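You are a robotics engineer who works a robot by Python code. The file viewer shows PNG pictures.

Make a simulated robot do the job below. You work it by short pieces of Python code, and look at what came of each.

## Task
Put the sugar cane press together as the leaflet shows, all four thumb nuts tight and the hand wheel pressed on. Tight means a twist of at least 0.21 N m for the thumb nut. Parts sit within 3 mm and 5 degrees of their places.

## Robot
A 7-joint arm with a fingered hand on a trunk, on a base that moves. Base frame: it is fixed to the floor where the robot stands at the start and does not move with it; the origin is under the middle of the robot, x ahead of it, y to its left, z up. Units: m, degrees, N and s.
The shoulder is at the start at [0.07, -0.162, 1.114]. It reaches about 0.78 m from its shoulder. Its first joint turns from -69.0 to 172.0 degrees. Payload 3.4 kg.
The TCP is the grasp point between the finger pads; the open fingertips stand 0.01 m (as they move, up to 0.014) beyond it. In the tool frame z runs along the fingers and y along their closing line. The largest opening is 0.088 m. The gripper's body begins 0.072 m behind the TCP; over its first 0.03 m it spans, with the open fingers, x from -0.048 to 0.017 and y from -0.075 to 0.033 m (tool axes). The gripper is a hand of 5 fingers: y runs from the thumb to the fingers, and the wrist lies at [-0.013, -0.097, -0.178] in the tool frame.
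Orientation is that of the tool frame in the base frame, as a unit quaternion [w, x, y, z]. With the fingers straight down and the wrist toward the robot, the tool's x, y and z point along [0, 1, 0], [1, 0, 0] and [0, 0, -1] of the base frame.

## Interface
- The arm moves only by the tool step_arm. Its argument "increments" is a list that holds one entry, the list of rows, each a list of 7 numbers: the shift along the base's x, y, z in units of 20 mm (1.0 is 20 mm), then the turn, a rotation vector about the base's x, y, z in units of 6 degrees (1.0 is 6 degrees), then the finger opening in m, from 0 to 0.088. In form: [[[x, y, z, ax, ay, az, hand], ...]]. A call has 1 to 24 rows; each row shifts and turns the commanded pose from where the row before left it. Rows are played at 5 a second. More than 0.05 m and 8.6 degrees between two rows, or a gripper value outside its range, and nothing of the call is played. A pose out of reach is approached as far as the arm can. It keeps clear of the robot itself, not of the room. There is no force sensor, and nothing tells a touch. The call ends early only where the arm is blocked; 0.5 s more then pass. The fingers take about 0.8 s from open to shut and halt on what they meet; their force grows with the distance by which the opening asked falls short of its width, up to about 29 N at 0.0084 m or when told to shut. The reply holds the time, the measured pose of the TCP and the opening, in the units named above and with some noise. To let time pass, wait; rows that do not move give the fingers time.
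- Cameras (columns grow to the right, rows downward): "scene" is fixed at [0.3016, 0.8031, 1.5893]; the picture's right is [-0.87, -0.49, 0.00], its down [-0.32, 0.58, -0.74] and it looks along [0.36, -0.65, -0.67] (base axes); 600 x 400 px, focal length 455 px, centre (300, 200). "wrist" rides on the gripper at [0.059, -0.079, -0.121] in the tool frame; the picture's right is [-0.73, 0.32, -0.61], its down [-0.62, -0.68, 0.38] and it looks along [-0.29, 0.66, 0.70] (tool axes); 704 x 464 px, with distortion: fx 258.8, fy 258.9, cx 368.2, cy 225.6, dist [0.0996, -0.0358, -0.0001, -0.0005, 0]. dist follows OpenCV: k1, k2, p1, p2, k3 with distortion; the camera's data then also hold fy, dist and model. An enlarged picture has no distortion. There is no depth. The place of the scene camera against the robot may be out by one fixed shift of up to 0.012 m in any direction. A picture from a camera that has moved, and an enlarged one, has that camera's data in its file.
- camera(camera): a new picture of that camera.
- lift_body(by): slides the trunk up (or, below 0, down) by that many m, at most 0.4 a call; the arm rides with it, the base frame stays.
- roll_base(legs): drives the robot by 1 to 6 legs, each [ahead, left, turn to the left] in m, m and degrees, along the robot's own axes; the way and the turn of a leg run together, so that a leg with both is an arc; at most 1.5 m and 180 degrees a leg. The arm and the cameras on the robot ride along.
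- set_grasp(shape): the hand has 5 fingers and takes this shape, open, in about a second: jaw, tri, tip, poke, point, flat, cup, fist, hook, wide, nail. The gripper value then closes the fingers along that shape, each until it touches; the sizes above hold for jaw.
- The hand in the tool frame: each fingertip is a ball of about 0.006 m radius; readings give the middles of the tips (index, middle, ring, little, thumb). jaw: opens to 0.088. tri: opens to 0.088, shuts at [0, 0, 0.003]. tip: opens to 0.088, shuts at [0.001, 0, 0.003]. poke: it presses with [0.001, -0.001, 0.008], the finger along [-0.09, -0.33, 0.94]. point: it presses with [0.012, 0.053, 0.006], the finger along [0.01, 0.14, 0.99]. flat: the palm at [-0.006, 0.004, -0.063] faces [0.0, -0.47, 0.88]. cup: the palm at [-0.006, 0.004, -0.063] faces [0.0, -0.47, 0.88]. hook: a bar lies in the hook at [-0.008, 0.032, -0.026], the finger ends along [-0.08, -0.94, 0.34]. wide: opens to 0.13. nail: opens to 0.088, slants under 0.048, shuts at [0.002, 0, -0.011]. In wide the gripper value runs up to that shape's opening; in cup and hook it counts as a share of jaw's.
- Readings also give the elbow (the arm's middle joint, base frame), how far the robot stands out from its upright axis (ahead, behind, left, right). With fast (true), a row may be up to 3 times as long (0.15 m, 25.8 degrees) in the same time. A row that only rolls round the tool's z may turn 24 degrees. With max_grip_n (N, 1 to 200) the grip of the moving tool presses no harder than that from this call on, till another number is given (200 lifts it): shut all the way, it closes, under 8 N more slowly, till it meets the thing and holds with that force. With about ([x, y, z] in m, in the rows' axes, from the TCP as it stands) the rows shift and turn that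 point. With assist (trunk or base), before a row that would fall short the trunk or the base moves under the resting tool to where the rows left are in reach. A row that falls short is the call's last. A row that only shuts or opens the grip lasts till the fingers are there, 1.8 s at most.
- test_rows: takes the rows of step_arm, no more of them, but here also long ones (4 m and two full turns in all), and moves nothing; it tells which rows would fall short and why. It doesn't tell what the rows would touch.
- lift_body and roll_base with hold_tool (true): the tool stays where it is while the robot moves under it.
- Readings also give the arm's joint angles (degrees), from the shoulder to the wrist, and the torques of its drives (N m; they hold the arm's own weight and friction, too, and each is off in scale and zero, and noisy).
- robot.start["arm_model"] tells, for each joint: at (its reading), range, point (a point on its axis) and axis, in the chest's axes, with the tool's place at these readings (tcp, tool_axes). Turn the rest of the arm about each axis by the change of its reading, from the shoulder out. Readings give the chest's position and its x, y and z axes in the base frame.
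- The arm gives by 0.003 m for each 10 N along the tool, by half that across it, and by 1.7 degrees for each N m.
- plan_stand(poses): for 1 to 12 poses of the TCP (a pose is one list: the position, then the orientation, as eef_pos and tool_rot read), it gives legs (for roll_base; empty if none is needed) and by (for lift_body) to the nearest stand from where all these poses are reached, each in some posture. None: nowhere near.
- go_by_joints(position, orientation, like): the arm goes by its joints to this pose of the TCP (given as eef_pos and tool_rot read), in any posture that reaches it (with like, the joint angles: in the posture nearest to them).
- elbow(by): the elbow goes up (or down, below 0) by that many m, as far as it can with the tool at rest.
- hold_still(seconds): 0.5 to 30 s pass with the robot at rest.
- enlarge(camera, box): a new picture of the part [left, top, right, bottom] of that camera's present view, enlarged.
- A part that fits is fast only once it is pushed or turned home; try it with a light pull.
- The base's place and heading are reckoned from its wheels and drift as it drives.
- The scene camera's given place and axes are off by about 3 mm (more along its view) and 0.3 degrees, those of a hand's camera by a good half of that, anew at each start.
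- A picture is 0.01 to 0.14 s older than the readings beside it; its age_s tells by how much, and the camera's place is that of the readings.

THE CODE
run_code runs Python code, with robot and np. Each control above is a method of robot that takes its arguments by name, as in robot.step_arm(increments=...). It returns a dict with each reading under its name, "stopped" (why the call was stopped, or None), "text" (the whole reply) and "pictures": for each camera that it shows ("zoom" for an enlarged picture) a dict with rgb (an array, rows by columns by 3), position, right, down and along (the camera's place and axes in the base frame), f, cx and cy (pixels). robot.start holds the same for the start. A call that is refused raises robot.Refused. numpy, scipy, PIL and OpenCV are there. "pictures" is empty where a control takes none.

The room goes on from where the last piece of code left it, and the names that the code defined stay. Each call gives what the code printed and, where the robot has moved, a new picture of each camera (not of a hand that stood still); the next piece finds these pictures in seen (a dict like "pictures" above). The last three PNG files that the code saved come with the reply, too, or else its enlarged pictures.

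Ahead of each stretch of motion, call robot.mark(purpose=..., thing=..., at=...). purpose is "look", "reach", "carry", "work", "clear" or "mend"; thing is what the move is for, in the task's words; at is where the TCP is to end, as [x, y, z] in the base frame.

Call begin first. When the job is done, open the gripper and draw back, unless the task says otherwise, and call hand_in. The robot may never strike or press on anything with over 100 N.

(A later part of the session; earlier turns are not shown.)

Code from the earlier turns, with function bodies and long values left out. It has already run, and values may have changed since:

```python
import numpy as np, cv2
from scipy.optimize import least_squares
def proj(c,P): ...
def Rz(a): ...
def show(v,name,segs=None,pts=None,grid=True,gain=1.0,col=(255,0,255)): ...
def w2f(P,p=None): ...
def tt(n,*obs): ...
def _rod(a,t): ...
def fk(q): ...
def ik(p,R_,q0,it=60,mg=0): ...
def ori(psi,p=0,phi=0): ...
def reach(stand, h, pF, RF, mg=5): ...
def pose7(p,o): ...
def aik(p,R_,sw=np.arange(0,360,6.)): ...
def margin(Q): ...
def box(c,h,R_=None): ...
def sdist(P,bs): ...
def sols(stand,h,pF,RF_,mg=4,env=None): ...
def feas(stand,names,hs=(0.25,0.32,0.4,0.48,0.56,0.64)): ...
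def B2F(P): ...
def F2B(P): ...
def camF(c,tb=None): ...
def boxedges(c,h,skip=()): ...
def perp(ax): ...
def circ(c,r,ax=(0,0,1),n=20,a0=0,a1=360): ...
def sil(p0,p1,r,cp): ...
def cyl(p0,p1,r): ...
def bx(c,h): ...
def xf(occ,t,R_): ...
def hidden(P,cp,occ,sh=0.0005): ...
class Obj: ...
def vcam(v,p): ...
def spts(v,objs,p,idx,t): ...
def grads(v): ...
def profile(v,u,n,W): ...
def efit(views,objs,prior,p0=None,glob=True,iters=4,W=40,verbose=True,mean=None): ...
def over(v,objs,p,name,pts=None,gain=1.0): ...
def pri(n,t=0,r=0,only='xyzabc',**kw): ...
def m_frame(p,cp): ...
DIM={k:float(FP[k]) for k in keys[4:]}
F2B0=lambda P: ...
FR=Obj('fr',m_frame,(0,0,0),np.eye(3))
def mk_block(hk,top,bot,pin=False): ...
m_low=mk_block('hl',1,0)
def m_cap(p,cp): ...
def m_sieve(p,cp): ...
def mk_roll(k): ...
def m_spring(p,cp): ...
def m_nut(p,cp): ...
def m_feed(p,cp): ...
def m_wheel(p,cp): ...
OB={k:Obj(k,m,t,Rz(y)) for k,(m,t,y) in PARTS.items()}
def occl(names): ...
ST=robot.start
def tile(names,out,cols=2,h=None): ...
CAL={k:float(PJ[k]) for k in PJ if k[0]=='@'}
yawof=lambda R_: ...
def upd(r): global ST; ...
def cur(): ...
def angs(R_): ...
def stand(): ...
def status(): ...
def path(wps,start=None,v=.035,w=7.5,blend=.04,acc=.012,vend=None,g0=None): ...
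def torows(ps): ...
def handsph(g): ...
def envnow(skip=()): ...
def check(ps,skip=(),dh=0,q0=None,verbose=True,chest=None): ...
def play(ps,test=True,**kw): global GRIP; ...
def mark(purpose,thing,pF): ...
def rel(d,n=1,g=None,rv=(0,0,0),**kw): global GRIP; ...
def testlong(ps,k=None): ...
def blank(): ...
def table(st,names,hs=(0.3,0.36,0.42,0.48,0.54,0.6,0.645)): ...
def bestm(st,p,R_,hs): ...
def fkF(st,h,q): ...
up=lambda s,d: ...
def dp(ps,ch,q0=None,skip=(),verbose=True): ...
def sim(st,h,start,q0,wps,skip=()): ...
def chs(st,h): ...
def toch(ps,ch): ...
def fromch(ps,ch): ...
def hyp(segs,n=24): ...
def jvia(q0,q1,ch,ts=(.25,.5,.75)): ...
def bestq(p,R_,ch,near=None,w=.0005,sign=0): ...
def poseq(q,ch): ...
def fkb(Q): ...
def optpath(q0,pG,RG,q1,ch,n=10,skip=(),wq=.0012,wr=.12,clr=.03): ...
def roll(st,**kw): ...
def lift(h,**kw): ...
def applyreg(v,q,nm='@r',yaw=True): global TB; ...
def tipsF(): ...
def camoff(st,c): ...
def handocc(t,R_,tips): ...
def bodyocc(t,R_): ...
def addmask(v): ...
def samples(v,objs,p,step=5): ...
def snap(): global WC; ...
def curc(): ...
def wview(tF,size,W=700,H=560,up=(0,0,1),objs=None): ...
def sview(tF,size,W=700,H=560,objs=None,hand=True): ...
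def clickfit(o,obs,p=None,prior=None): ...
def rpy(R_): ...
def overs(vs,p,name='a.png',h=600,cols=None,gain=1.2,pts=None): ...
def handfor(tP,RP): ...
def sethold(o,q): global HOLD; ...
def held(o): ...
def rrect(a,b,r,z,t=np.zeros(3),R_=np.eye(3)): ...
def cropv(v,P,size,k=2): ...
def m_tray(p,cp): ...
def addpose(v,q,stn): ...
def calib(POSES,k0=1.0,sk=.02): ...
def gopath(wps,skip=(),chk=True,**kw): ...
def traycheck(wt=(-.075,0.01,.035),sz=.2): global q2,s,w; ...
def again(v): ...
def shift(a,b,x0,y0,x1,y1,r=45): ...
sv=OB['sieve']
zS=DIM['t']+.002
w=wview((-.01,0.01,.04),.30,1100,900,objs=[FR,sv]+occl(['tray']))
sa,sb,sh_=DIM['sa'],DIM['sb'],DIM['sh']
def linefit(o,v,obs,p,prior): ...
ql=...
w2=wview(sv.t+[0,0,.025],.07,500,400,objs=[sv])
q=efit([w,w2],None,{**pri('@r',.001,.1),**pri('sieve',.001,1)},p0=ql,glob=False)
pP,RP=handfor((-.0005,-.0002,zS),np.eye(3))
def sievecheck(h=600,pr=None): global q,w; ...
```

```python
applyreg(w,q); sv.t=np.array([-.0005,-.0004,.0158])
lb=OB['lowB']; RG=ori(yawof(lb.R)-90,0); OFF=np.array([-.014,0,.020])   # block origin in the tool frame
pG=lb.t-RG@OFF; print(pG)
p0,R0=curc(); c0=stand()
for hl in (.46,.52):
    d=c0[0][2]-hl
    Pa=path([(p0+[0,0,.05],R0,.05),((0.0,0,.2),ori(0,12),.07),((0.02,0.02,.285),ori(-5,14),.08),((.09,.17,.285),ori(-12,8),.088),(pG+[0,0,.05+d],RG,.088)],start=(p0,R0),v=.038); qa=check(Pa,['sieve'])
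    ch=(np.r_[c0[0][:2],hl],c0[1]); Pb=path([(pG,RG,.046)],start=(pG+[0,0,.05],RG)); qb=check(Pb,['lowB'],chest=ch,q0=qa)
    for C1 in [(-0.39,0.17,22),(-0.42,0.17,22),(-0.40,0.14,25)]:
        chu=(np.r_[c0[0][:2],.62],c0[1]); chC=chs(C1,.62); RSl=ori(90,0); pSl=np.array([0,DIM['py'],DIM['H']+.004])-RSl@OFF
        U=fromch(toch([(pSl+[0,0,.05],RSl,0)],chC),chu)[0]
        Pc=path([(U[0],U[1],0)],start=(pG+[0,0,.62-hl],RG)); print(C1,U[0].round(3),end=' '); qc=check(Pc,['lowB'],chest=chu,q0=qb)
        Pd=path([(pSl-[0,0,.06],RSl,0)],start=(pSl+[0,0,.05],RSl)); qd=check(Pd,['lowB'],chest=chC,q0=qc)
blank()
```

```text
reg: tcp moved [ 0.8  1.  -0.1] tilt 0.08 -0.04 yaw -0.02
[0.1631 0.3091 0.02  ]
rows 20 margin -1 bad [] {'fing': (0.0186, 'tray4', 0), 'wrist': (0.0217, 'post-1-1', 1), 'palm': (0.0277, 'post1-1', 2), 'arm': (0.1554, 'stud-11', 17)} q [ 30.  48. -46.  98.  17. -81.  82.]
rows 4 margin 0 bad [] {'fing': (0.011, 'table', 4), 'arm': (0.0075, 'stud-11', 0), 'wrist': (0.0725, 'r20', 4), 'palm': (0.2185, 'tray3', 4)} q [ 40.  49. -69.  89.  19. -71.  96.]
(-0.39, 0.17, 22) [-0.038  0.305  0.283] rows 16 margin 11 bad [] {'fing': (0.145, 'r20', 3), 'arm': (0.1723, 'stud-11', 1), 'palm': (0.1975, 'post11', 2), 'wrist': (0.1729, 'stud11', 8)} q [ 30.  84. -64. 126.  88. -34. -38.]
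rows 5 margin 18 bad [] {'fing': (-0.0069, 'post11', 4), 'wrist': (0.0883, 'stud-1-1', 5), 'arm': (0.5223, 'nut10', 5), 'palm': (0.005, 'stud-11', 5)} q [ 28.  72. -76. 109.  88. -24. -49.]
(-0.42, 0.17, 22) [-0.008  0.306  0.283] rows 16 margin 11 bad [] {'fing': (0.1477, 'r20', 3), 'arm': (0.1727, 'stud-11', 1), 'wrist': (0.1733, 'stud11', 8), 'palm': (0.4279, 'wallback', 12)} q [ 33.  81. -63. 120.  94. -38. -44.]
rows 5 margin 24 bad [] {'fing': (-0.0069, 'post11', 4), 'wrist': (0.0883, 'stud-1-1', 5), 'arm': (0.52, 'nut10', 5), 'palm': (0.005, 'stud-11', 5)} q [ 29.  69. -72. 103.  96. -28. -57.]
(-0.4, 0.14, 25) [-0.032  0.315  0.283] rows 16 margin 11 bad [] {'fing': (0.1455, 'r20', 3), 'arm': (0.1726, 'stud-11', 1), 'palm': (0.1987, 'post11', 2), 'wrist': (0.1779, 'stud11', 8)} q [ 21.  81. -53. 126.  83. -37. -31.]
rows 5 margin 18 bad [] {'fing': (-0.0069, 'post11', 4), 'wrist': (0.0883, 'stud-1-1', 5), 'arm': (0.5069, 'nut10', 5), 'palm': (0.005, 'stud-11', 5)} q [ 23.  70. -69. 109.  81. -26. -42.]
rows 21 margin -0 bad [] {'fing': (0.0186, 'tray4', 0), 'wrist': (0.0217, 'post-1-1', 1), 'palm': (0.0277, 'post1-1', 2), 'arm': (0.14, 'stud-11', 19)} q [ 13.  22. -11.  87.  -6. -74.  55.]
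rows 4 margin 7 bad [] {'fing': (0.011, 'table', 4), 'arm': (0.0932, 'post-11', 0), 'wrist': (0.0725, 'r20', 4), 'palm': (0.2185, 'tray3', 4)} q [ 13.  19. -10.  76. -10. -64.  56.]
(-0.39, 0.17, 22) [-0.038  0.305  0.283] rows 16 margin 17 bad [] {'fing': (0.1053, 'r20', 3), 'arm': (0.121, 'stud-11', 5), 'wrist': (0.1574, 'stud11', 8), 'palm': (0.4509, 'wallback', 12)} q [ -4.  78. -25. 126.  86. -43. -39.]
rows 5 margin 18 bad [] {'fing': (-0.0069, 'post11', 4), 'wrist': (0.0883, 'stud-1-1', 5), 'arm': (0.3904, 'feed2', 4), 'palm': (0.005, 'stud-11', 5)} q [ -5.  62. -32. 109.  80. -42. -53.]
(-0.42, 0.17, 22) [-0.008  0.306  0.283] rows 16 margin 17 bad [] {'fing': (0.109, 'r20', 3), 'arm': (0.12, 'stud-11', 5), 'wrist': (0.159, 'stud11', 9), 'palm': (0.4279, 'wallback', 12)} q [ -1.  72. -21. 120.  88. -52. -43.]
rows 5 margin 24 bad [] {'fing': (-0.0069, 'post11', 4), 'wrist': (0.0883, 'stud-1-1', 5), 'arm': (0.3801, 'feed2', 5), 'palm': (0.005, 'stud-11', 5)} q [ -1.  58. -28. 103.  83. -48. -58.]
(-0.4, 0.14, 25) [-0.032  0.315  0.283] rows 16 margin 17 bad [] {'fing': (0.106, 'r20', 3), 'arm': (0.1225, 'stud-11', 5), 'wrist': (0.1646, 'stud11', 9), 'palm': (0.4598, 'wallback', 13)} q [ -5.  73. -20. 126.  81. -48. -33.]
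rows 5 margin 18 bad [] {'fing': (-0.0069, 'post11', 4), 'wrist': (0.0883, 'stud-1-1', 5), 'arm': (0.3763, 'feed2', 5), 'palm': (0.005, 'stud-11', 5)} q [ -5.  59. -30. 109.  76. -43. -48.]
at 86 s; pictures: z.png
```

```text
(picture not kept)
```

```python
hl=.53; d=c0[0][2]-hl
Pa=path([(p0+[0,0,.05],R0,.05),((0.005,0,.18),ori(0,14),.07),((0.02,0.02,.28),ori(-5,24),.08),((.09,.17,.28),ori(-12,18),.088),(pG+[0,0,.05+d],RG,.088)],start=(p0,R0),v=.038); qa=check(Pa,['sieve'])
i=max(range(len(Pa)),key=lambda i:Pa[i][0][2]*(Pa[i][0][1]<.03)); print(i,Pa[i][0])
mark('clear','sieve',Pa[i][0]); play(Pa[:i+1]); mark('reach','lower bearing block',pG); play(Pa[i:]); status()
upd(robot.set_grasp(shape='tri')); GRIP=.088
lift(hl); snap(); status(); print(ST['fingertips'])
w=wview(lb.t+[0,0,.012],.10,800,640,objs=[lb]); w2=wview(lb.t+[.1,0,0],.36,1000,700,objs=[OB[k] for k in('capL','nut4','wheel','nut3')]+occl(['lowB']))
q=efit([w,w2],None,{**pri('@r',.003,.15,c=.2),**pri('lowB',.0007,.5,'xyc')},p0=CAL,W=40); applyreg(w,q); lb.t,lb.R=lb.pose(q); overs([w],q,h=560)
```

```text
rows 20 margin -0 bad [] {'fing': (0.0186, 'tray4', 0), 'wrist': (0.0217, 'post-1-1', 1), 'palm': (0.0276, 'post1-1', 3), 'arm': (0.1394, 'stud-11', 19)} q [ 13.  24. -14.  85.  -5. -72.  58.]
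8 [0.0194 0.0207 0.2631]
t 93.0 tcp [0.166  0.309  0.1761] ang [-18.22  -0.     0.  ] open 0.0819 q [15.4, 29.6, -22.2, 85.2, -0.4, -71.9, 65.0] elbow [-0.138  0.169  0.381] chest [-0.417  0.372  0.638] 24.8 stopped None
t 96.5 tcp [0.1654 0.3095 0.0712] ang [-18.22  -0.     0.  ] open 0.0801 q [15.4, 29.7, -22.4, 85.3, -0.3, -72.0, 65.2] elbow [-0.137  0.169  0.274] chest [-0.417  0.373  0.53 ] 24.8 stopped None
[[0.0073, 0.0505, 0.0017], [-0.007, 0.05, 0.0027], [-0.0212, -0.0058, -0.046], [-0.0309, -0.0069, -0.0513], [0.0002, -0.0499, 0.001]]
n 968 inl 0.84 @r_x=0.62(0.33) @r_y=-0.77(0.37) @r_z=0.29(0.32) @r_a=0.04(0.08) @r_b=-0.03(0.06) @r_c=-0.11(0.06) lowB_x=0.39(0.18) lowB_y=0.04(0.18) lowB_c=0.09(0.12)
reg: tcp moved [ 0.5 -0.8  0.3] tilt 0.04 -0.03 yaw -0.11
at 104 s; pictures: scene, wrist, a.png
```

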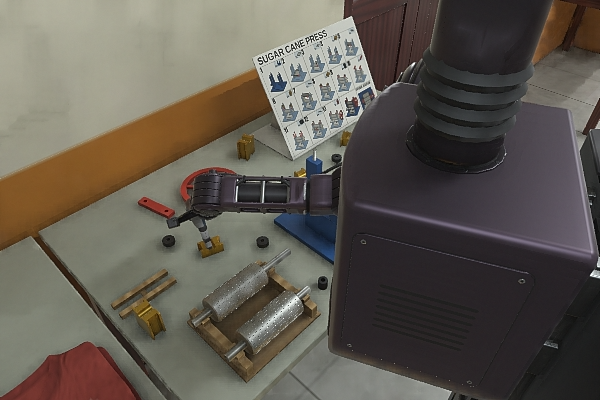

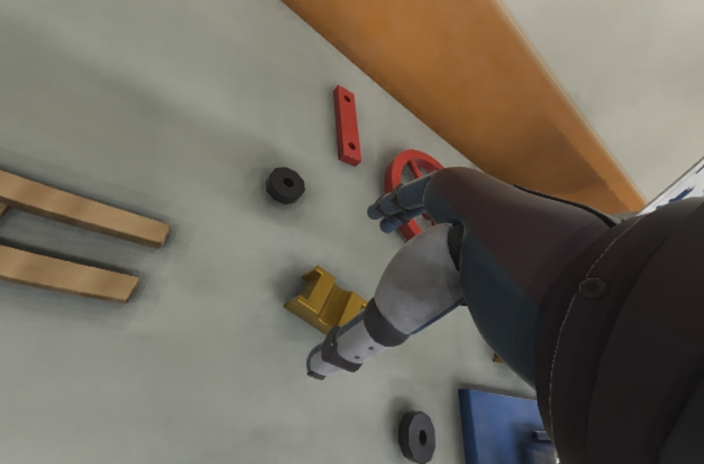

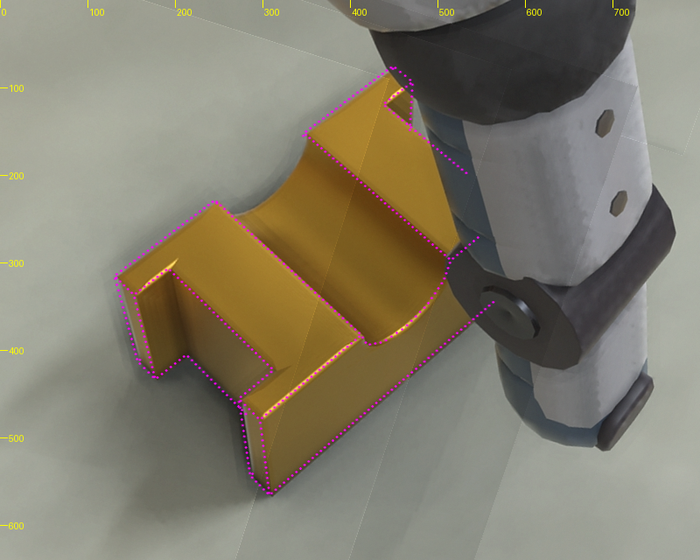

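```python
wpre=w; qpre=dict(q); lb0=Obj('lowB',m_low,lb.t,lb.R)
RG=ori(yawof(lb.R)-90,0); pG=lb.t-RG@OFF
gopath([(pG+[0,0,.022],RG,.05),(pG,RG,.042)],['lowB'],v=.016,acc=.008)
wa=wview(lb.t+[0,0,.012],.09,800,640,objs=[lb]); qa=efit([wa],None,{**pri('@r',.0015,.1)},p0=CAL,W=30); applyreg(wa,qa); print('tcp err',(curc()[0]-pG)*1000)
rel([0,0,0],1,g=0.,max_grip_n=24); snap(); status(); print(ST['fingertips'])
pc,Rc=curc(); HOLD=(Rc.T@(lb.t-pc),Rc.T@lb.R)
mark('carry','lower bearing block',(-.014,.085,.18))
lift(.62); snap(); held(lb); print(ST['fingertips'],ST['gripper_width'])
w=wview(lb.t+[0,0,.012],.09,800,640,objs=[lb]); s=sview(lb.t+[0,0,.012],.12,500,400,objs=[lb])
q=efit([w,s],None,{**pri('lowB',.002,2),**pri('@r',.001,.1)},p0=CAL,W=45); overs([wa,w,s],q,h=450); print(lb.pose(q)[0],rpy(lb.pose(q)[1]))
```

```text
rows 5 margin 9 bad [] {'fing': (0.011, 'table', 5), 'arm': (0.0745, 'post-11', 0), 'wrist': (0.0728, 'r20', 5), 'palm': (0.2187, 'tray3', 5)} q [ 16.  27. -24.  74.  -4. -63.  68.]
  miss cam [ 0.7 -0.1 -1.1] eef [ 1.2  0.2 -2.2] deg [ 0.06 -0.09  0.21]
n 370 inl 0.81 @r_x=-0.68(0.25) @r_y=0.58(0.29) @r_z=0.01(0.32) @r_a=0.03(0.09) @r_b=-0.01(0.09) @r_c=0.01(0.09)
reg: tcp moved [-0.6  0.6 -0. ] tilt 0.03 -0.01 yaw 0.01
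tcp err [ 0.0592  0.5295 -1.1411]
t 110.0 tcp [0.164  0.3098 0.0178] ang [-18.32  -0.     0.  ] open 0.0206 q [15.7, 26.0, -23.7, 73.5, -4.3, -62.0, 67.5] elbow [-0.144  0.189  0.264] chest [-0.417  0.374  0.53 ] 24.7 stopped None
[[0.0087, 0.0159, 0.0018], [-0.0071, 0.017, 0.0024], [-0.0213, -0.0066, -0.0513], [-0.0294, -0.0068, -0.0559], [0.0, -0.018, 0.0025]]
[[0.009, 0.0163, 0.004], [-0.0065, 0.0172, 0.0031], [-0.0209, -0.0035, -0.0545], [-0.0317, -0.0036, -0.0586], [0.001, -0.0186, 0.0019]] 0.0197
n 520 inl 0.82 lowB_x=0.74(0.58) lowB_y=1.44(0.33) lowB_z=-0.75(0.62) lowB_a=3.41(0.19) lowB_b=-0.46(0.20) lowB_c=1.83(0.18) @r_x=-0.14(0.59) @r_y=-0.10(0.41) @r_z=0.34(0.63) @r_a=-0.03(0.09) @r_b=0.01(0.10) @r_c=0.04(0.09)
[0.1596 0.2976 0.0879] [ 0.77 -3.45 73.39]
at 112 s; pictures: scene, wrist, a.png
```

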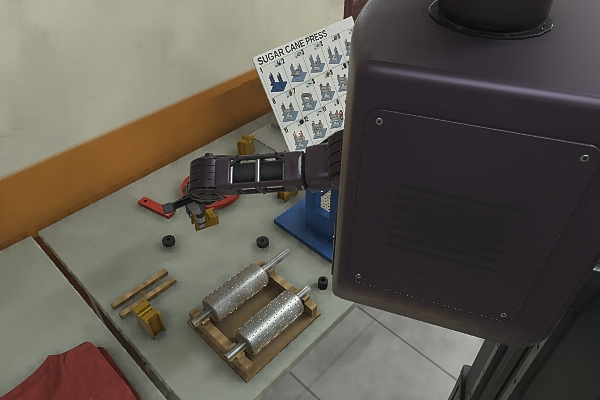

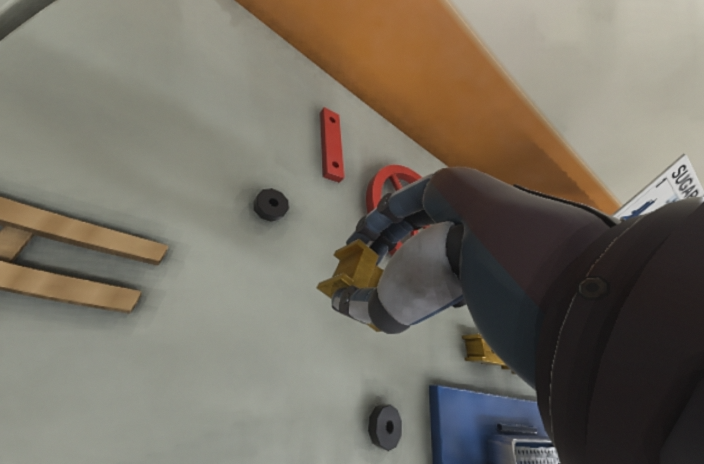

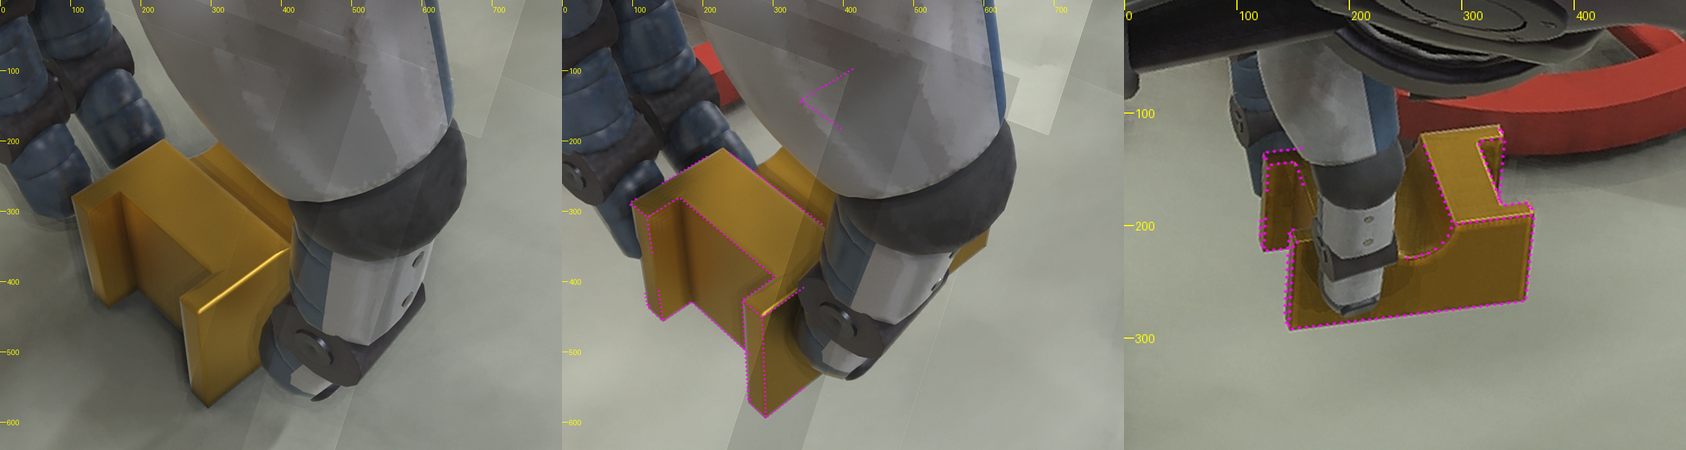

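```python
applyreg(w,q,yaw=False); sethold(lb,q); print(HOLD[0])
C1=(-0.41,0.16,22); c0=stand(); chC=chs(C1,c0[0][2])
pSl,RSl=handfor((0,DIM['py'],DIM['H']+.04),Rz(180)); print(pSl,angs(RSl))
U=fromch(toch([(pSl,RSl,0)],chC),c0)[0]
gopath([(U[0],U[1],0.)],['lowB'],v=.03,w=7,acc=.009); status()
roll(C1); snap(); status(); held(lb)
def blockcheck(o,slot,h=560,W=40,pr=None,sz=.13,zc=None):
    global w,w2,s,q
    zc=zc or DIM['H']+.012; y=slot*DIM['py']; c=np.array([0,y,zc]); oth=occl([k for k in PLACED if k!=o.n])
    w=wview((c+o.t+[0,0,.012])/2+[-.012,0,0],sz,1000,850,objs=[FR,o]+oth); w2=wview((0,y*.5,.12),.36,900,900,objs=[FR]+occl([o.n])+oth)
    s=sview((c+o.t+[0,0,.012])/2,.15,600,520,objs=[FR,o]+oth); s['cg']=s['cg']+[('@q',np.eye(3))]
    q=efit([w2,w,s],None,{**pri('@r',.002,.15,c=.25),**pri('@q',.0005,0),**(pr or pri(o.n,.002,1.5))},p0=CAL,W=W)
    t,R_=o.pose(q); print('part',((t-[0,y,DIM['H']])*1000).round(2),rpy(R_)); overs([w,s],q,h=h)
PLACED=['tray','sieve']
w2=wview((0,.04,.12),.36,900,900,objs=[FR]+occl(['lowB','tray','sieve'])); q=efit([w2],None,pri('@r',.005,.2,z=.002,c=.5),p0=CAL,W=45); applyreg(w2,q); held(lb)
blockcheck(lb,1)
```

```text
reg: tcp moved [-0.1 -0.1  0.4] tilt -0.03 0.01 yaw 0.04
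[-0.0124  0.0004  0.02  ]
[-0.0136  0.0845  0.2688] [88.36  0.78 -3.3 ]
rows 17 margin 19 bad [] {'fing': (0.0989, 'table', 0), 'arm': (0.1149, 'stud-11', 4), 'wrist': (0.1591, 'stud11', 10), 'palm': (0.4669, 'wallback', 15)} q [  7.  76. -37. 123.  81. -39. -37.]
  miss cam [ 1.  -0.9  2.1] eef [ 0.6 -0.7  0.9] deg [ 0.27 -0.12 -0.32]
t 115.9 tcp [-0.0162  0.3157  0.269 ] ang [90.67  1.21 -3.32] open 0.0195 q [18.1, 79.1, -51.2, 122.6, 81.2, -34.0, -35.5] elbow [-0.127  0.005  0.549] chest [-0.416  0.372  0.622] 24.7 stopped None
t 118.5 tcp [-0.0101  0.0877  0.268 ] ang [88.49  1.18 -3.42] open 0.0203 q [18.1, 78.9, -51.3, 122.5, 81.0, -34.0, -35.3] elbow [-0.131 -0.22   0.548] chest [-0.408  0.159  0.62 ] 22.3 stopped None
n 612 inl 0.86 @r_x=-0.45(0.39) @r_y=-3.49(0.49) @r_z=0.42(0.42) @r_a=-0.13(0.09) @r_b=0.03(0.07) @r_c=-0.05(0.13)
reg: tcp moved [-0.5 -3.8  0.2] tilt -0.13 0.03 yaw -0.05
n 2184 inl 0.84 @r_x=-0.26(0.20) @r_y=0.09(0.23) @r_z=0.03(0.22) @r_a=-0.09(0.05) @r_b=0.00(0.04) @r_c=-0.08(0.08) @q_x=0.11(0.24) @q_y=-0.05(0.30) @q_z=-0.01(0.29) lowB_x=0.07(0.09) lowB_y=-0.69(0.13) lowB_z=-0.52(0.15) lowB_a=0.22(0.22) lowB_b=2.10(0.19) lowB_c=-1.37(0.19)
part [ 2.68 -1.99 38.21] [ -0.61  -2.03 178.59]
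at 118 s; pictures: scene, wrist, a.png
```

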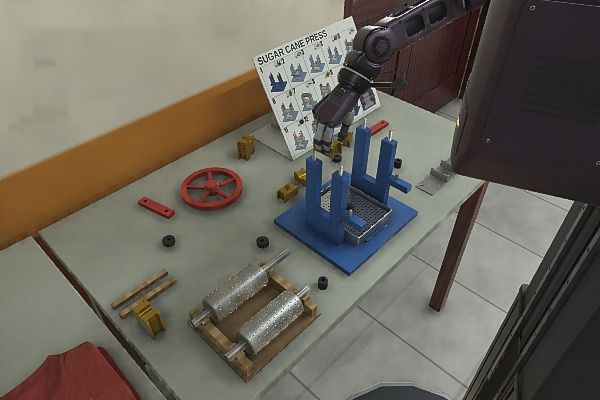

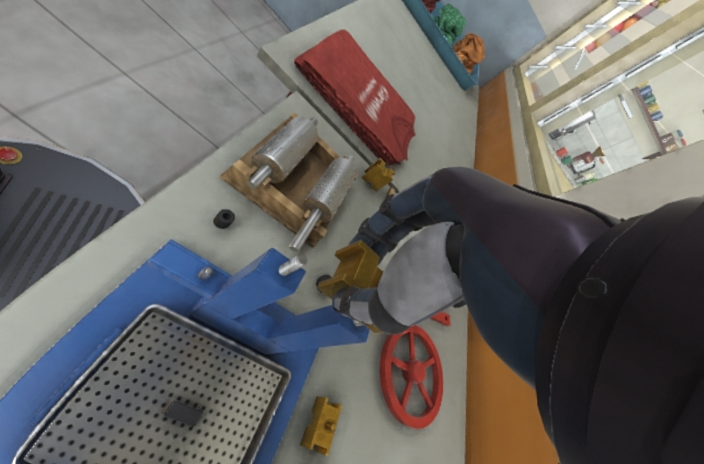

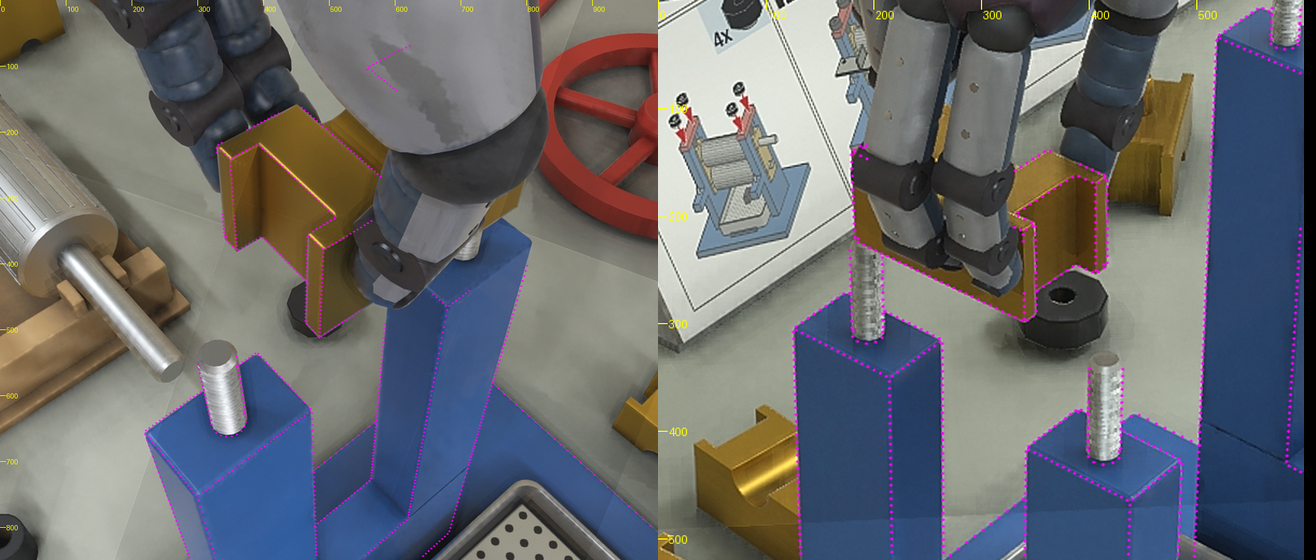

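```python
def aim(o,slot,dz,yaw=180,off=(0,0),**kw):
    applyreg(w,q); sethold(o,q)
    p_,R_=handfor((off[0],slot*DIM['py']+off[1],DIM['H']+dz),Rz(yaw)); return p_,R_
p_,R_=aim(lb,1,.003)
gopath([(p_+[0,0,.015],R_,0.),(p_,R_,0.)],['lowB'],v=.012,acc=.005); held(lb); status(); blockcheck(lb,1,sz=.11)
```

```text
reg: tcp moved [-0.2 -0.2 -0.1] tilt -0.09 0.0 yaw -0.08
rows 5 margin 22 bad [] {'fing': (0.0071, 'stud-11', 5), 'wrist': (0.1239, 'stud-1-1', 5), 'arm': (0.4634, 'feed1', 3), 'palm': (0.4839, 'wallback', 2)} q [ 15.  75. -52. 119.  75. -32. -37.]
  miss cam [-0.1  0.5 -0.2] eef [0.4 1.5 0.4] deg [-0.11 -0.04 -0.11]
t 119.9 tcp [-0.0141  0.0862  0.2322] ang [89.6   0.61 -5.59] open 0.0204 q [15.6, 74.7, -53.4, 119.1, 74.2, -31.5, -36.1] elbow [-0.131 -0.216  0.528] chest [-0.408  0.157  0.62 ] 22.2 stopped None
n 2034 inl 0.82 @r_x=0.31(0.17) @r_y=-0.47(0.21) @r_z=0.50(0.22) @r_a=-0.01(0.05) @r_b=-0.02(0.04) @r_c=-0.01(0.09) @q_x=0.05(0.24) @q_y=-0.08(0.30) @q_z=0.08(0.30) lowB_x=0.47(0.09) lowB_y=-0.20(0.13) lowB_z=0.05(0.15) lowB_a=0.08(0.21) lowB_b=0.43(0.19) lowB_c=0.33(0.20)
part [0.43 0.23 2.85] [   0.03   -0.39 -179.78]
at 120 s; pictures: scene, wrist, a.png
```

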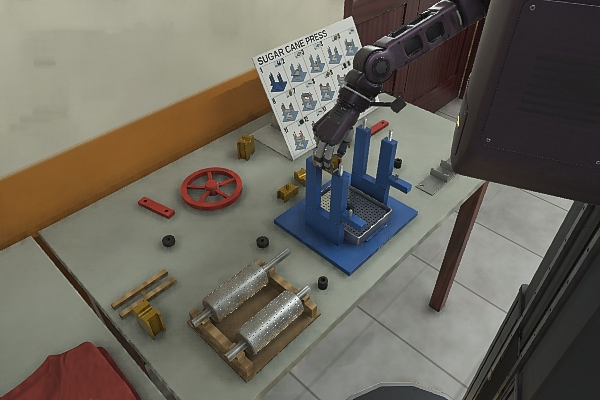

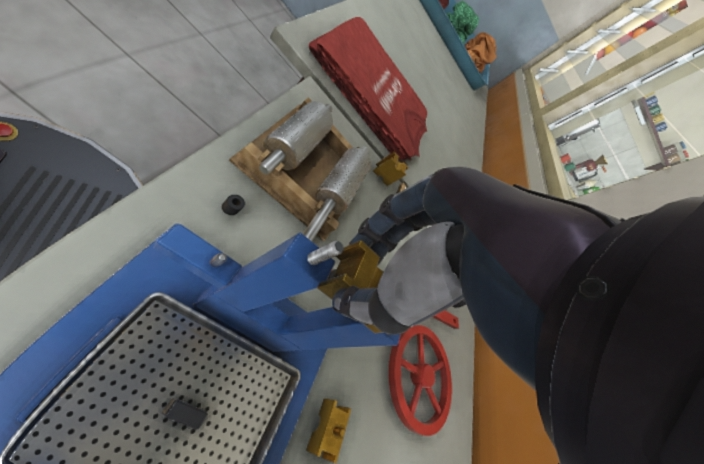

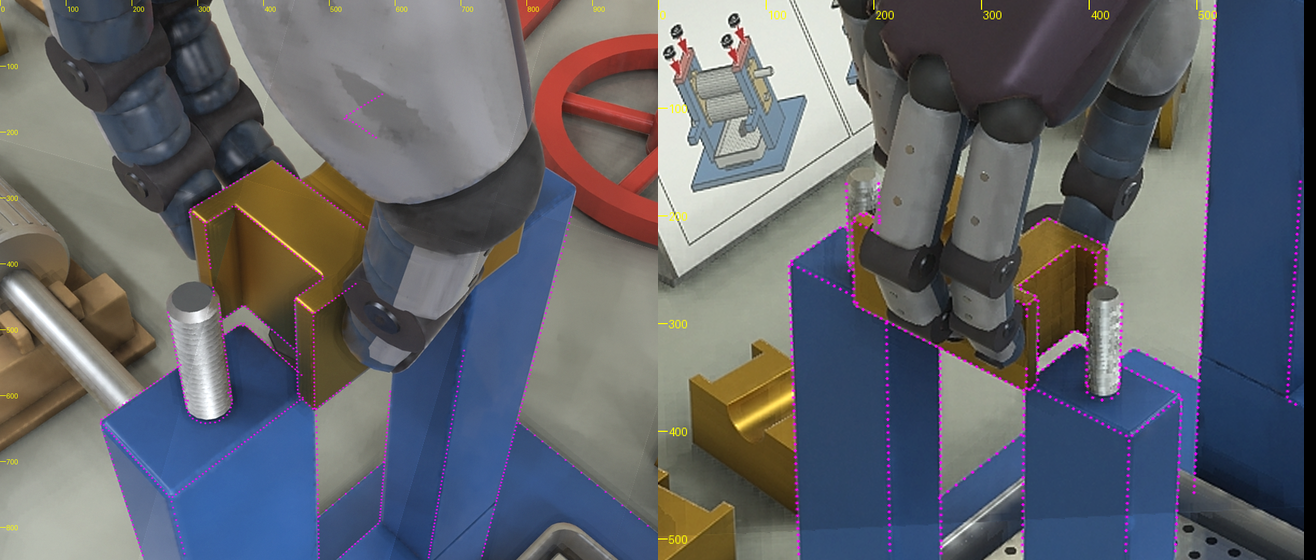

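```python
p_,R_=aim(lb,1,-.008); tq=np.array(ST['joint torques'])
gopath([(p_+[0,0,.009],R_,0.),(p_,R_,0.)],chk=False,v=.005,acc=.004,blend=.001); held(lb); print(np.array(ST['joint torques'])-tq,ST['fingertips']); blockcheck(lb,1,sz=.11,h=450)
```

```text
reg: tcp moved [ 0.4 -0.5  0.5] tilt -0.01 -0.02 yaw -0.01
  miss cam [0.8 0.2 2.3] eef [-0.3 -0.3  0.5] deg [0.08 0.38 0.23]
[-0.77 -0.4  -0.41 -0.56 -0.03 -0.05 -0.07] [[0.0094, 0.0173, 0.0028], [-0.0077, 0.0177, 0.0033], [-0.0209, -0.0035, -0.0545], [-0.0317, -0.0036, -0.0586], [0.0002, -0.02, 0.0018]]
n 1951 inl 0.79 @r_x=-1.53(0.17) @r_y=-0.44(0.22) @r_z=-1.61(0.22) @r_a=-0.10(0.05) @r_b=-0.03(0.04) @r_c=0.00(0.09) @q_x=0.01(0.24) @q_y=0.02(0.31) @q_z=-0.09(0.31) lowB_x=-1.18(0.12) lowB_y=-0.49(0.15) lowB_z=-1.78(0.16) lowB_a=0.02(0.25) lowB_b=0.11(0.23) lowB_c=0.60(0.22)
part [-0.47 -0.22 -7.56] [  -0.1    -0.49 -179.18]
at 121 s; pictures: scene, wrist, a.png
```

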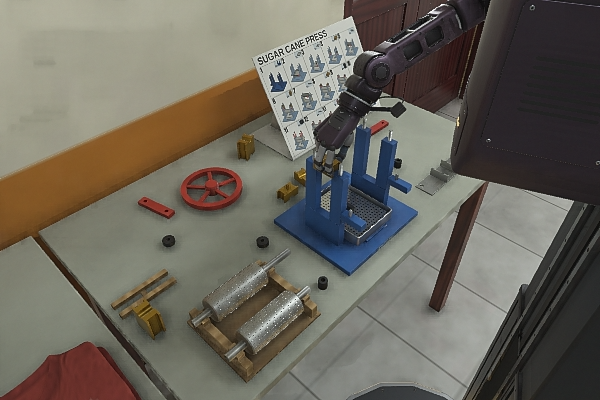

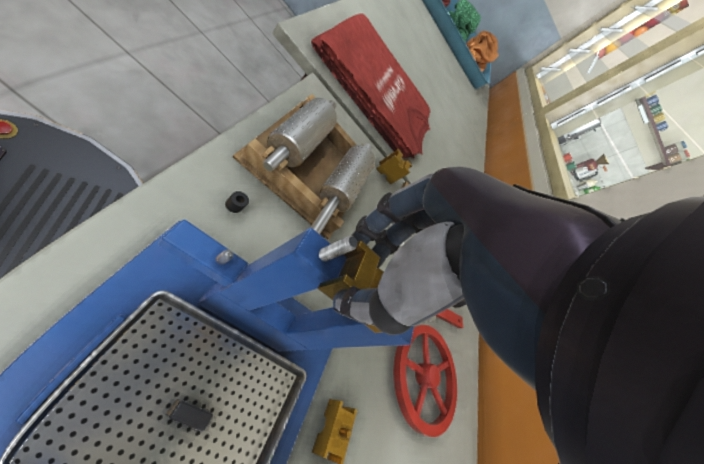

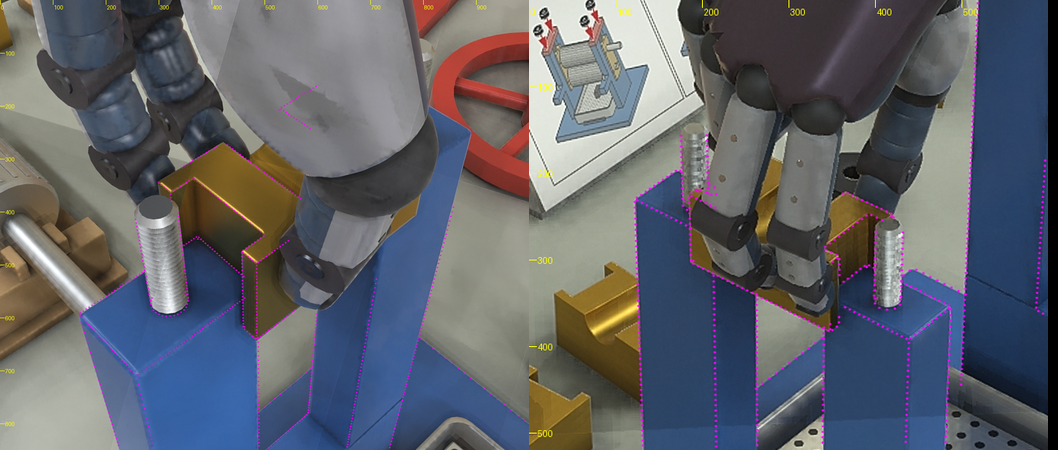

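```python
applyreg(w,q); sethold(lb,q); tq=np.array(ST['joint torques'])
p0,R0=curc()
gopath([(p0+[.0003,.0002,-.034],R0,0.)],chk=False,v=.008,acc=.004); held(lb); print(np.array(ST['joint torques'])-tq,ST['fingertips'],curc()[0])
s=sview((0,.085,.225),.15,800,700); w=wview((-.02,.085,.22),.13,800,700)
show(vcam(s,CAL)|{'rgb':s['rgb']},'t0.png',gain=1.5); show(w,'t1.png',gain=1.4); tile(['t0.png','t1.png'],'a.png')
```

```text
reg: tcp moved [-1.5 -0.6 -1.7] tilt -0.1 -0.03 yaw 0.0
  miss cam [ 0.4 -1.  -1.2] eef [-0.2 -0.4 -1.7] deg [-0.04 -0.57  0.05]
[ 0.21 -0.06  0.06  0.22  0.05  0.01  0.02] [[0.0094, 0.0173, 0.0028], [-0.0077, 0.0177, 0.0033], [-0.0209, -0.0035, -0.0545], [-0.0317, -0.0036, -0.0586], [0.0002, -0.02, 0.0018]] [-0.0147  0.0832  0.1865]
at 122 s; pictures: scene, wrist, a.png
```

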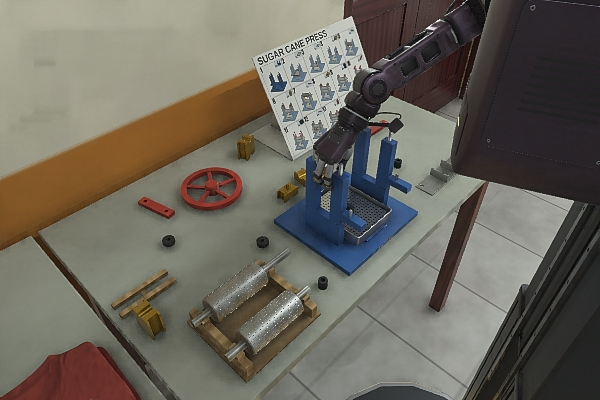

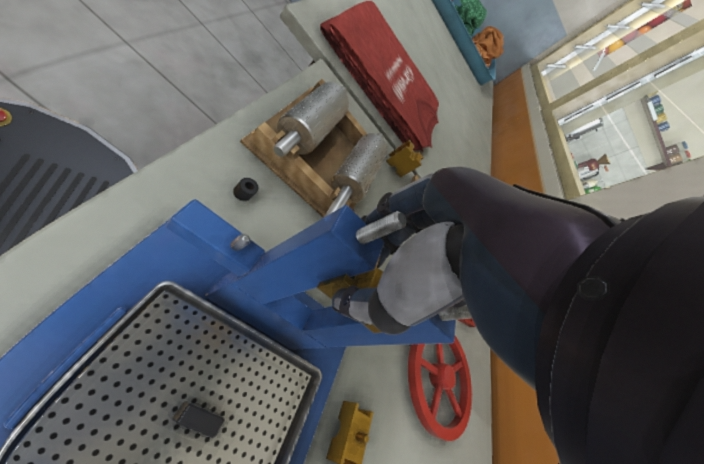

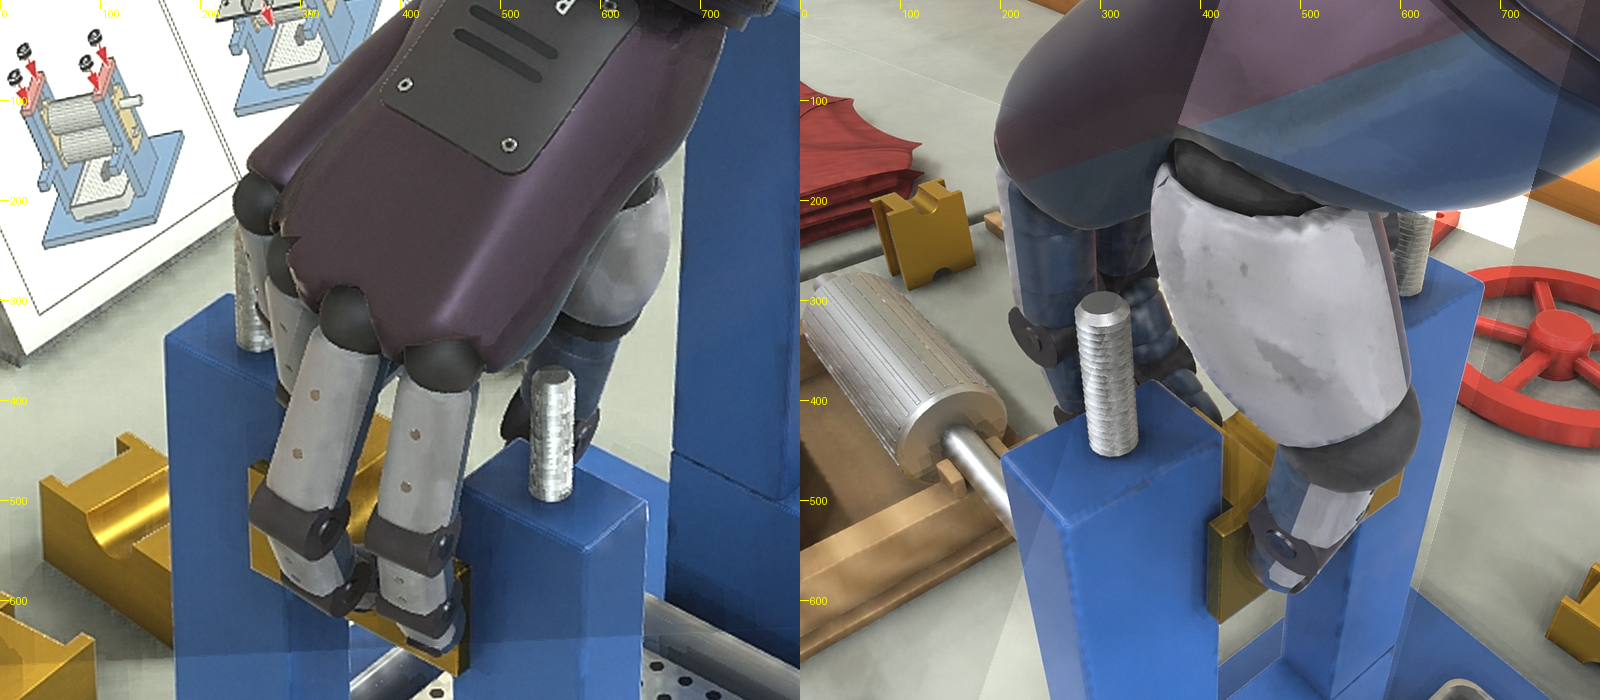

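```python
rel([0,0,-.008],2); print(ST['joint torques'])
mark('clear','lower bearing block',(-.014,.085,.27))
rel([0,0,0],1,g=.042); snap(); status()
lb.t,lb.R=np.array([0,DIM['py'],DIM['hw']]),Rz(180)
def seatcheck(o,h=450,wr=True,sz=.12,pr=None):
    global w,s,q
    oth=occl([k for k in PLACED if k!=o.n]); s=sview(o.t+[0,0,.012],sz,600,520,objs=[FR,o]+oth); vs_=[s]; P=pr or pri(o.n,.0007,1,z=.003)
    if wr: w=wview(o.t+[0,0,.012],sz,700,600,objs=[FR,o]+oth); vs_.append(w); P={**P,**pri('@r',.0015,.1)}
    q=efit(vs_,None,P,p0=CAL,W=30); t,R_=o.pose(q); print(o.n,(t*1000).round(1),rpy(R_)); overs(vs_,q,h=h)
seatcheck(lb)
```

```text
[4.94, 8.04, 3.26, 2.63, 0.28, 0.59, 0.08]
t 124.6 tcp [-0.0146  0.0843  0.1772] ang [89.6   0.67 -6.04] open 0.0418 q [13.1, 68.7, -56.0, 110.4, 73.5, -27.3, -42.6] elbow [-0.138 -0.205  0.492] chest [-0.409  0.156  0.619] 22.2 stopped None
n 1243 inl 0.85 lowB_x=-0.20(0.11) lowB_y=0.34(0.11) lowB_z=0.55(0.11) lowB_a=0.27(0.25) lowB_b=-0.09(0.23) lowB_c=0.44(0.15) @r_x=1.62(0.22) @r_y=0.17(0.29) @r_z=0.27(0.37) @r_a=0.05(0.07) @r_b=-0.06(0.06) @r_c=0.06(0.08)
lowB [-0.2 85.1 79.6] [  -0.27    0.09 -179.56]
at 125 s; pictures: scene, wrist, a.png
```

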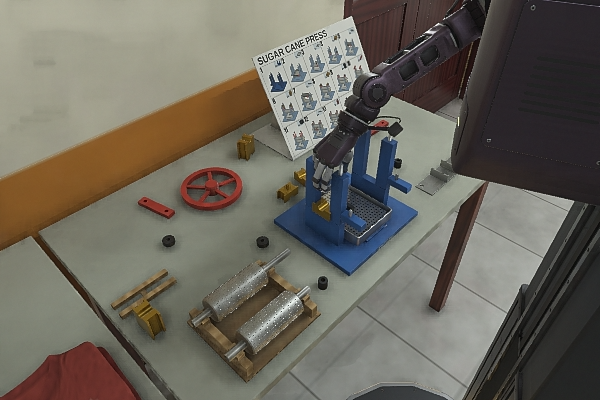

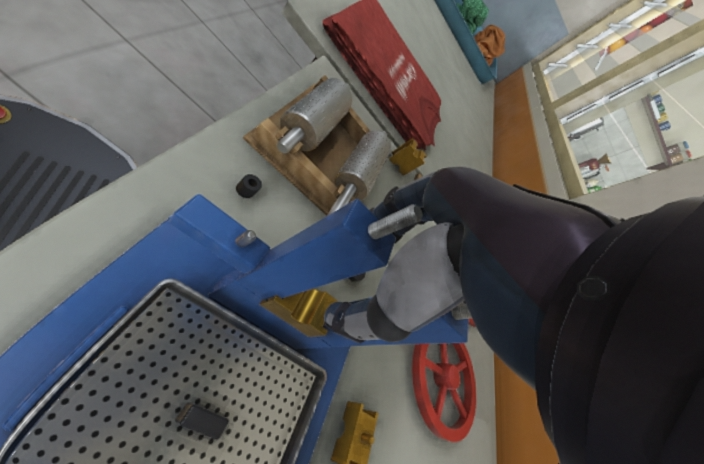

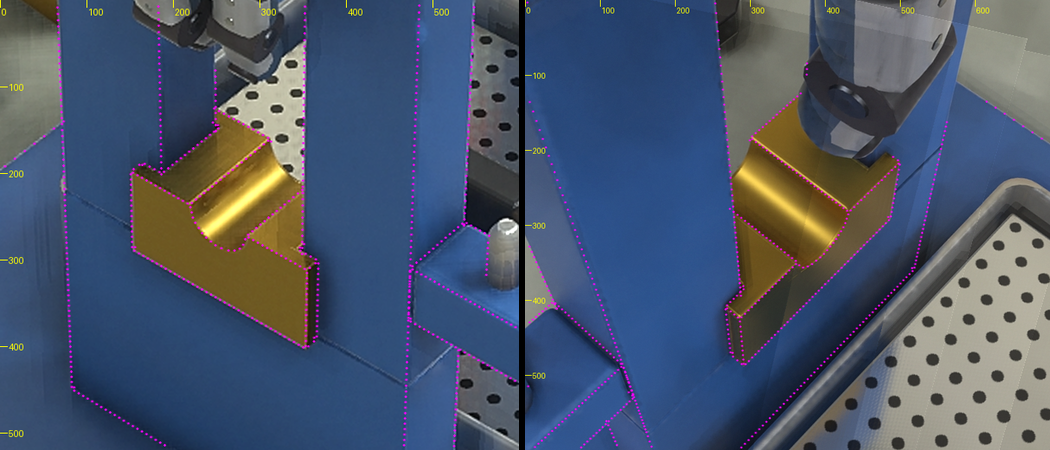

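```python
applyreg(w,q); lb.t,lb.R=lb.pose(q); PLACED.append('lowB'); DIM['hw']=.0794
la=OB['lowA']; RG=ori(yawof(la.R)+90,0); pG=la.t-RG@OFF; print(pG)
p0,R0=curc(); c0=stand(); qn=np.array(ST['joint angles'])
for hl in (.42,.46,.50):
    d=c0[0][2]-hl; print(hl)
    Pa=path([(p0+[0,0,.075],R0,.044),((.06,.04,.275),ori(88,0,-3),.044),(pG+[0,0,.05+d],RG,.044)],start=(p0,R0),v=.038); qa=check(Pa,['lowB'])
    ch=(np.r_[c0[0][:2],hl],c0[1]); Pb=path([(pG,RG,.04)],start=(pG+[0,0,.05],RG)); qb=check(Pb,['lowA'],chest=ch,q0=qa)
    chu=(np.r_[c0[0][:2],.62],c0[1]); RSl=ori(90,0,-4); pSl=np.array([-.014,-DIM['py'],.27])
    Pc=path([((.12,-.06,.275),ori(87,0,-2),0),(pSl,RSl,0),(pSl-[0,0,.09],RSl,0)],start=(pG+[0,0,.62-hl],RG)); qc=check(Pc,['lowA'],chest=chu,q0=qb)
blank()
```

```text
reg: tcp moved [1.6 0.3 0.4] tilt 0.05 -0.06 yaw 0.06
[ 0.163  -0.0337  0.02  ]
0.42
rows 11 margin 13 bad [] {'fing': (0.0092, 'post11', 0), 'palm': (0.0051, 'stud-11', 0), 'wrist': (0.0875, 'stud-1-1', 0), 'arm': (0.4188, 'feed1', 0)} q [ 32.  64. -38.  67. 107. -68. -78.]
rows 4 margin 13 bad [] {'fing': (0.0101, 'topB2', 4), 'palm': (0.1523, 'stud11', 0), 'arm': (0.0153, 'stud1-1', 4), 'wrist': (0.023, 'post1-1', 0)} q [ 33.  59. -43.  59. 109. -65. -85.]
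rows 13 margin 10 bad [] {'fing': (-0.0059, 'post1-1', 12), 'wrist': (0.1036, 'stud1-1', 0), 'palm': (0.0073, 'stud-1-1', 13), 'arm': (0.5153, 'nut10', 0)} q [ -20.   84.  -33.   94.  142.  -31. -114.]
0.46
rows 12 margin 13 bad [] {'fing': (0.0092, 'post11', 0), 'palm': (0.0051, 'stud-11', 0), 'wrist': (0.0875, 'stud-1-1', 0), 'arm': (0.4188, 'feed1', 0)} q [ 30.  58. -34.  61. 103. -68. -83.]
rows 4 margin 13 bad [] {'fing': (0.0101, 'topB2', 4), 'palm': (0.1523, 'stud11', 0), 'arm': (0.0022, 'stud1-1', 4), 'wrist': (0.023, 'post1-1', 0)} q [ 30.  51. -33.  48. 102. -68. -92.]
rows 14 margin 10 bad [] {'fing': (-0.0059, 'post1-1', 13), 'wrist': (0.0698, 'stud1-1', 0), 'palm': (0.0073, 'stud-1-1', 14), 'arm': (0.4992, 'nut10', 2)} q [ -20.   84.  -33.   94.  142.  -31. -114.]
0.5
rows 12 margin 15 bad [] {'fing': (0.0092, 'post11', 0), 'palm': (0.0051, 'stud-11', 0), 'wrist': (0.0774, 'stud1-1', 12), 'arm': (0.4188, 'feed1', 0)} q [ 32.  54. -39.  51. 106. -66. -90.]
rows 4 margin 14 bad [] {'fing': (0.0101, 'topB2', 4), 'palm': (0.1523, 'stud11', 0), 'arm': (-0.0053, 'stud1-1', 4), 'wrist': (0.023, 'post1-1', 0)} q [  36.   45.  -38.   32.  105.  -67. -103.]
rows 14 margin 9 bad [] {'fing': (-0.0059, 'post1-1', 13), 'wrist': (0.0435, 'stud1-1', 0), 'palm': (0.0073, 'stud-1-1', 14)} q [ -20.   84.  -33.   94.  142.  -31. -114.]
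at 125 s; pictures: z.png
```

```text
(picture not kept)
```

```python
def graspblock(o,psi,phi,offx=-.014,z=.020,p=0):
    R0_=ori(psi,0,0); return o.t-R0_@np.array([offx,0,z]),ori(psi,p,phi)
pG,RG=graspblock(la,yawof(la.R)+90,7)
for hl in (.38,.42,.45):
    d=c0[0][2]-hl; print(hl)
    Pa=path([(p0+[0,0,.075],R0,.044),((.06,.04,.275),ori(88,0,0),.044),(pG+[0,0,.05+d],RG,.044)],start=(p0,R0),v=.038); qa=check(Pa,['lowB'])
    ch=(np.r_[c0[0][:2],hl],c0[1]); Pb=path([(pG,RG,.04)],start=(pG+[0,0,.05],RG)); qb=check(Pb,['lowA'],chest=ch,q0=qa)
blank()
```

```text
0.38
rows 11 margin 6 bad [] {'fing': (0.0092, 'post11', 0), 'palm': (0.0051, 'stud-11', 0), 'wrist': (0.0875, 'stud-1-1', 0), 'arm': (0.4188, 'feed1', 0)} q [ 49.  67. -55.  63. 116. -75. -75.]
rows 4 margin 8 bad [] {'fing': (0.0099, 'table', 4), 'arm': (0.0213, 'post1-1', 4), 'palm': (0.1395, 'midA1', 4), 'wrist': (0.0386, 'post1-1', 0)} q [ 54.  64. -72.  56. 126. -68. -84.]
0.42
rows 11 margin 6 bad [] {'fing': (0.0092, 'post11', 0), 'palm': (0.0051, 'stud-11', 0), 'wrist': (0.0875, 'stud-1-1', 0), 'arm': (0.4188, 'feed1', 0)} q [ 42.  61. -47.  58. 111. -75. -79.]
rows 4 margin 8 bad [] {'fing': (0.0099, 'table', 4), 'arm': (0.0137, 'stud1-1', 4), 'palm': (0.1395, 'midA1', 4), 'wrist': (0.0386, 'post1-1', 0)} q [ 47.  58. -65.  47. 122. -69. -89.]
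0.45
rows 11 margin 8 bad [] {'fing': (0.0092, 'post11', 0), 'palm': (0.0051, 'stud-11', 0), 'wrist': (0.0875, 'stud-1-1', 0), 'arm': (0.4188, 'feed1', 0)} q [ 42.  58. -50.  52. 112. -73. -83.]
rows 4 margin 9 bad [] {'fing': (0.0099, 'table', 4), 'palm': (0.1395, 'midA1', 4), 'arm': (0.0077, 'stud1-1', 4), 'wrist': (0.0386, 'post1-1', 0)} q [ 46.  52. -64.  37. 123. -70. -95.]
at 125 s; pictures: z.png
```

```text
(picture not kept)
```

```python
pG,RG=graspblock(la,yawof(la.R)+90,0)
for hl in (.38,.42):
    s_=sols((c0[0][0],c0[0][1],yawof(c0[1])),hl,pG,RG,mg=5); k=s_[0][:,5]<0
    print(hl); print(np.c_[s_[0][k].round(0),s_[1][k].round(3),s_[3][k].round(3)][::2])
blank()
```

```text
0.38
[[  85.      66.    -126.      66.     156.     -48.     -99.      -0.046   -0.166    0.35     0.031]
 [  71.      69.    -103.      66.     141.     -51.     -92.      -0.058   -0.175    0.328    0.029]
 [  54.      69.     -77.      66.     128.     -57.     -86.      -0.07    -0.18     0.304    0.026]
 [  40.      66.     -53.      66.     116.     -62.     -81.      -0.08    -0.179    0.279    0.021]
 [  30.      62.     -34.      66.     105.     -69.     -79.      -0.088   -0.173    0.254    0.017]
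 [  25.      56.     -19.      66.      95.     -76.     -77.      -0.094   -0.162    0.23     0.01 ]]
0.42
[[  69.      64.    -110.      58.     152.     -49.    -101.      -0.046   -0.156    0.352    0.027]
 [  56.      64.     -88.      58.     137.     -53.     -95.      -0.058   -0.163    0.333    0.024]
 [  45.      63.     -66.      58.     124.     -58.     -90.      -0.069   -0.165    0.312    0.02 ]
 [  35.      60.     -47.      58.     112.     -63.     -86.      -0.079   -0.162    0.291    0.016]
 [  29.      56.     -31.      58.     101.     -69.     -84.      -0.086   -0.155    0.27     0.012]
 [  25.      51.     -17.      58.      91.     -75.     -83.      -0.092   -0.143    0.25     0.003]]
at 125 s; pictures: z.png
```

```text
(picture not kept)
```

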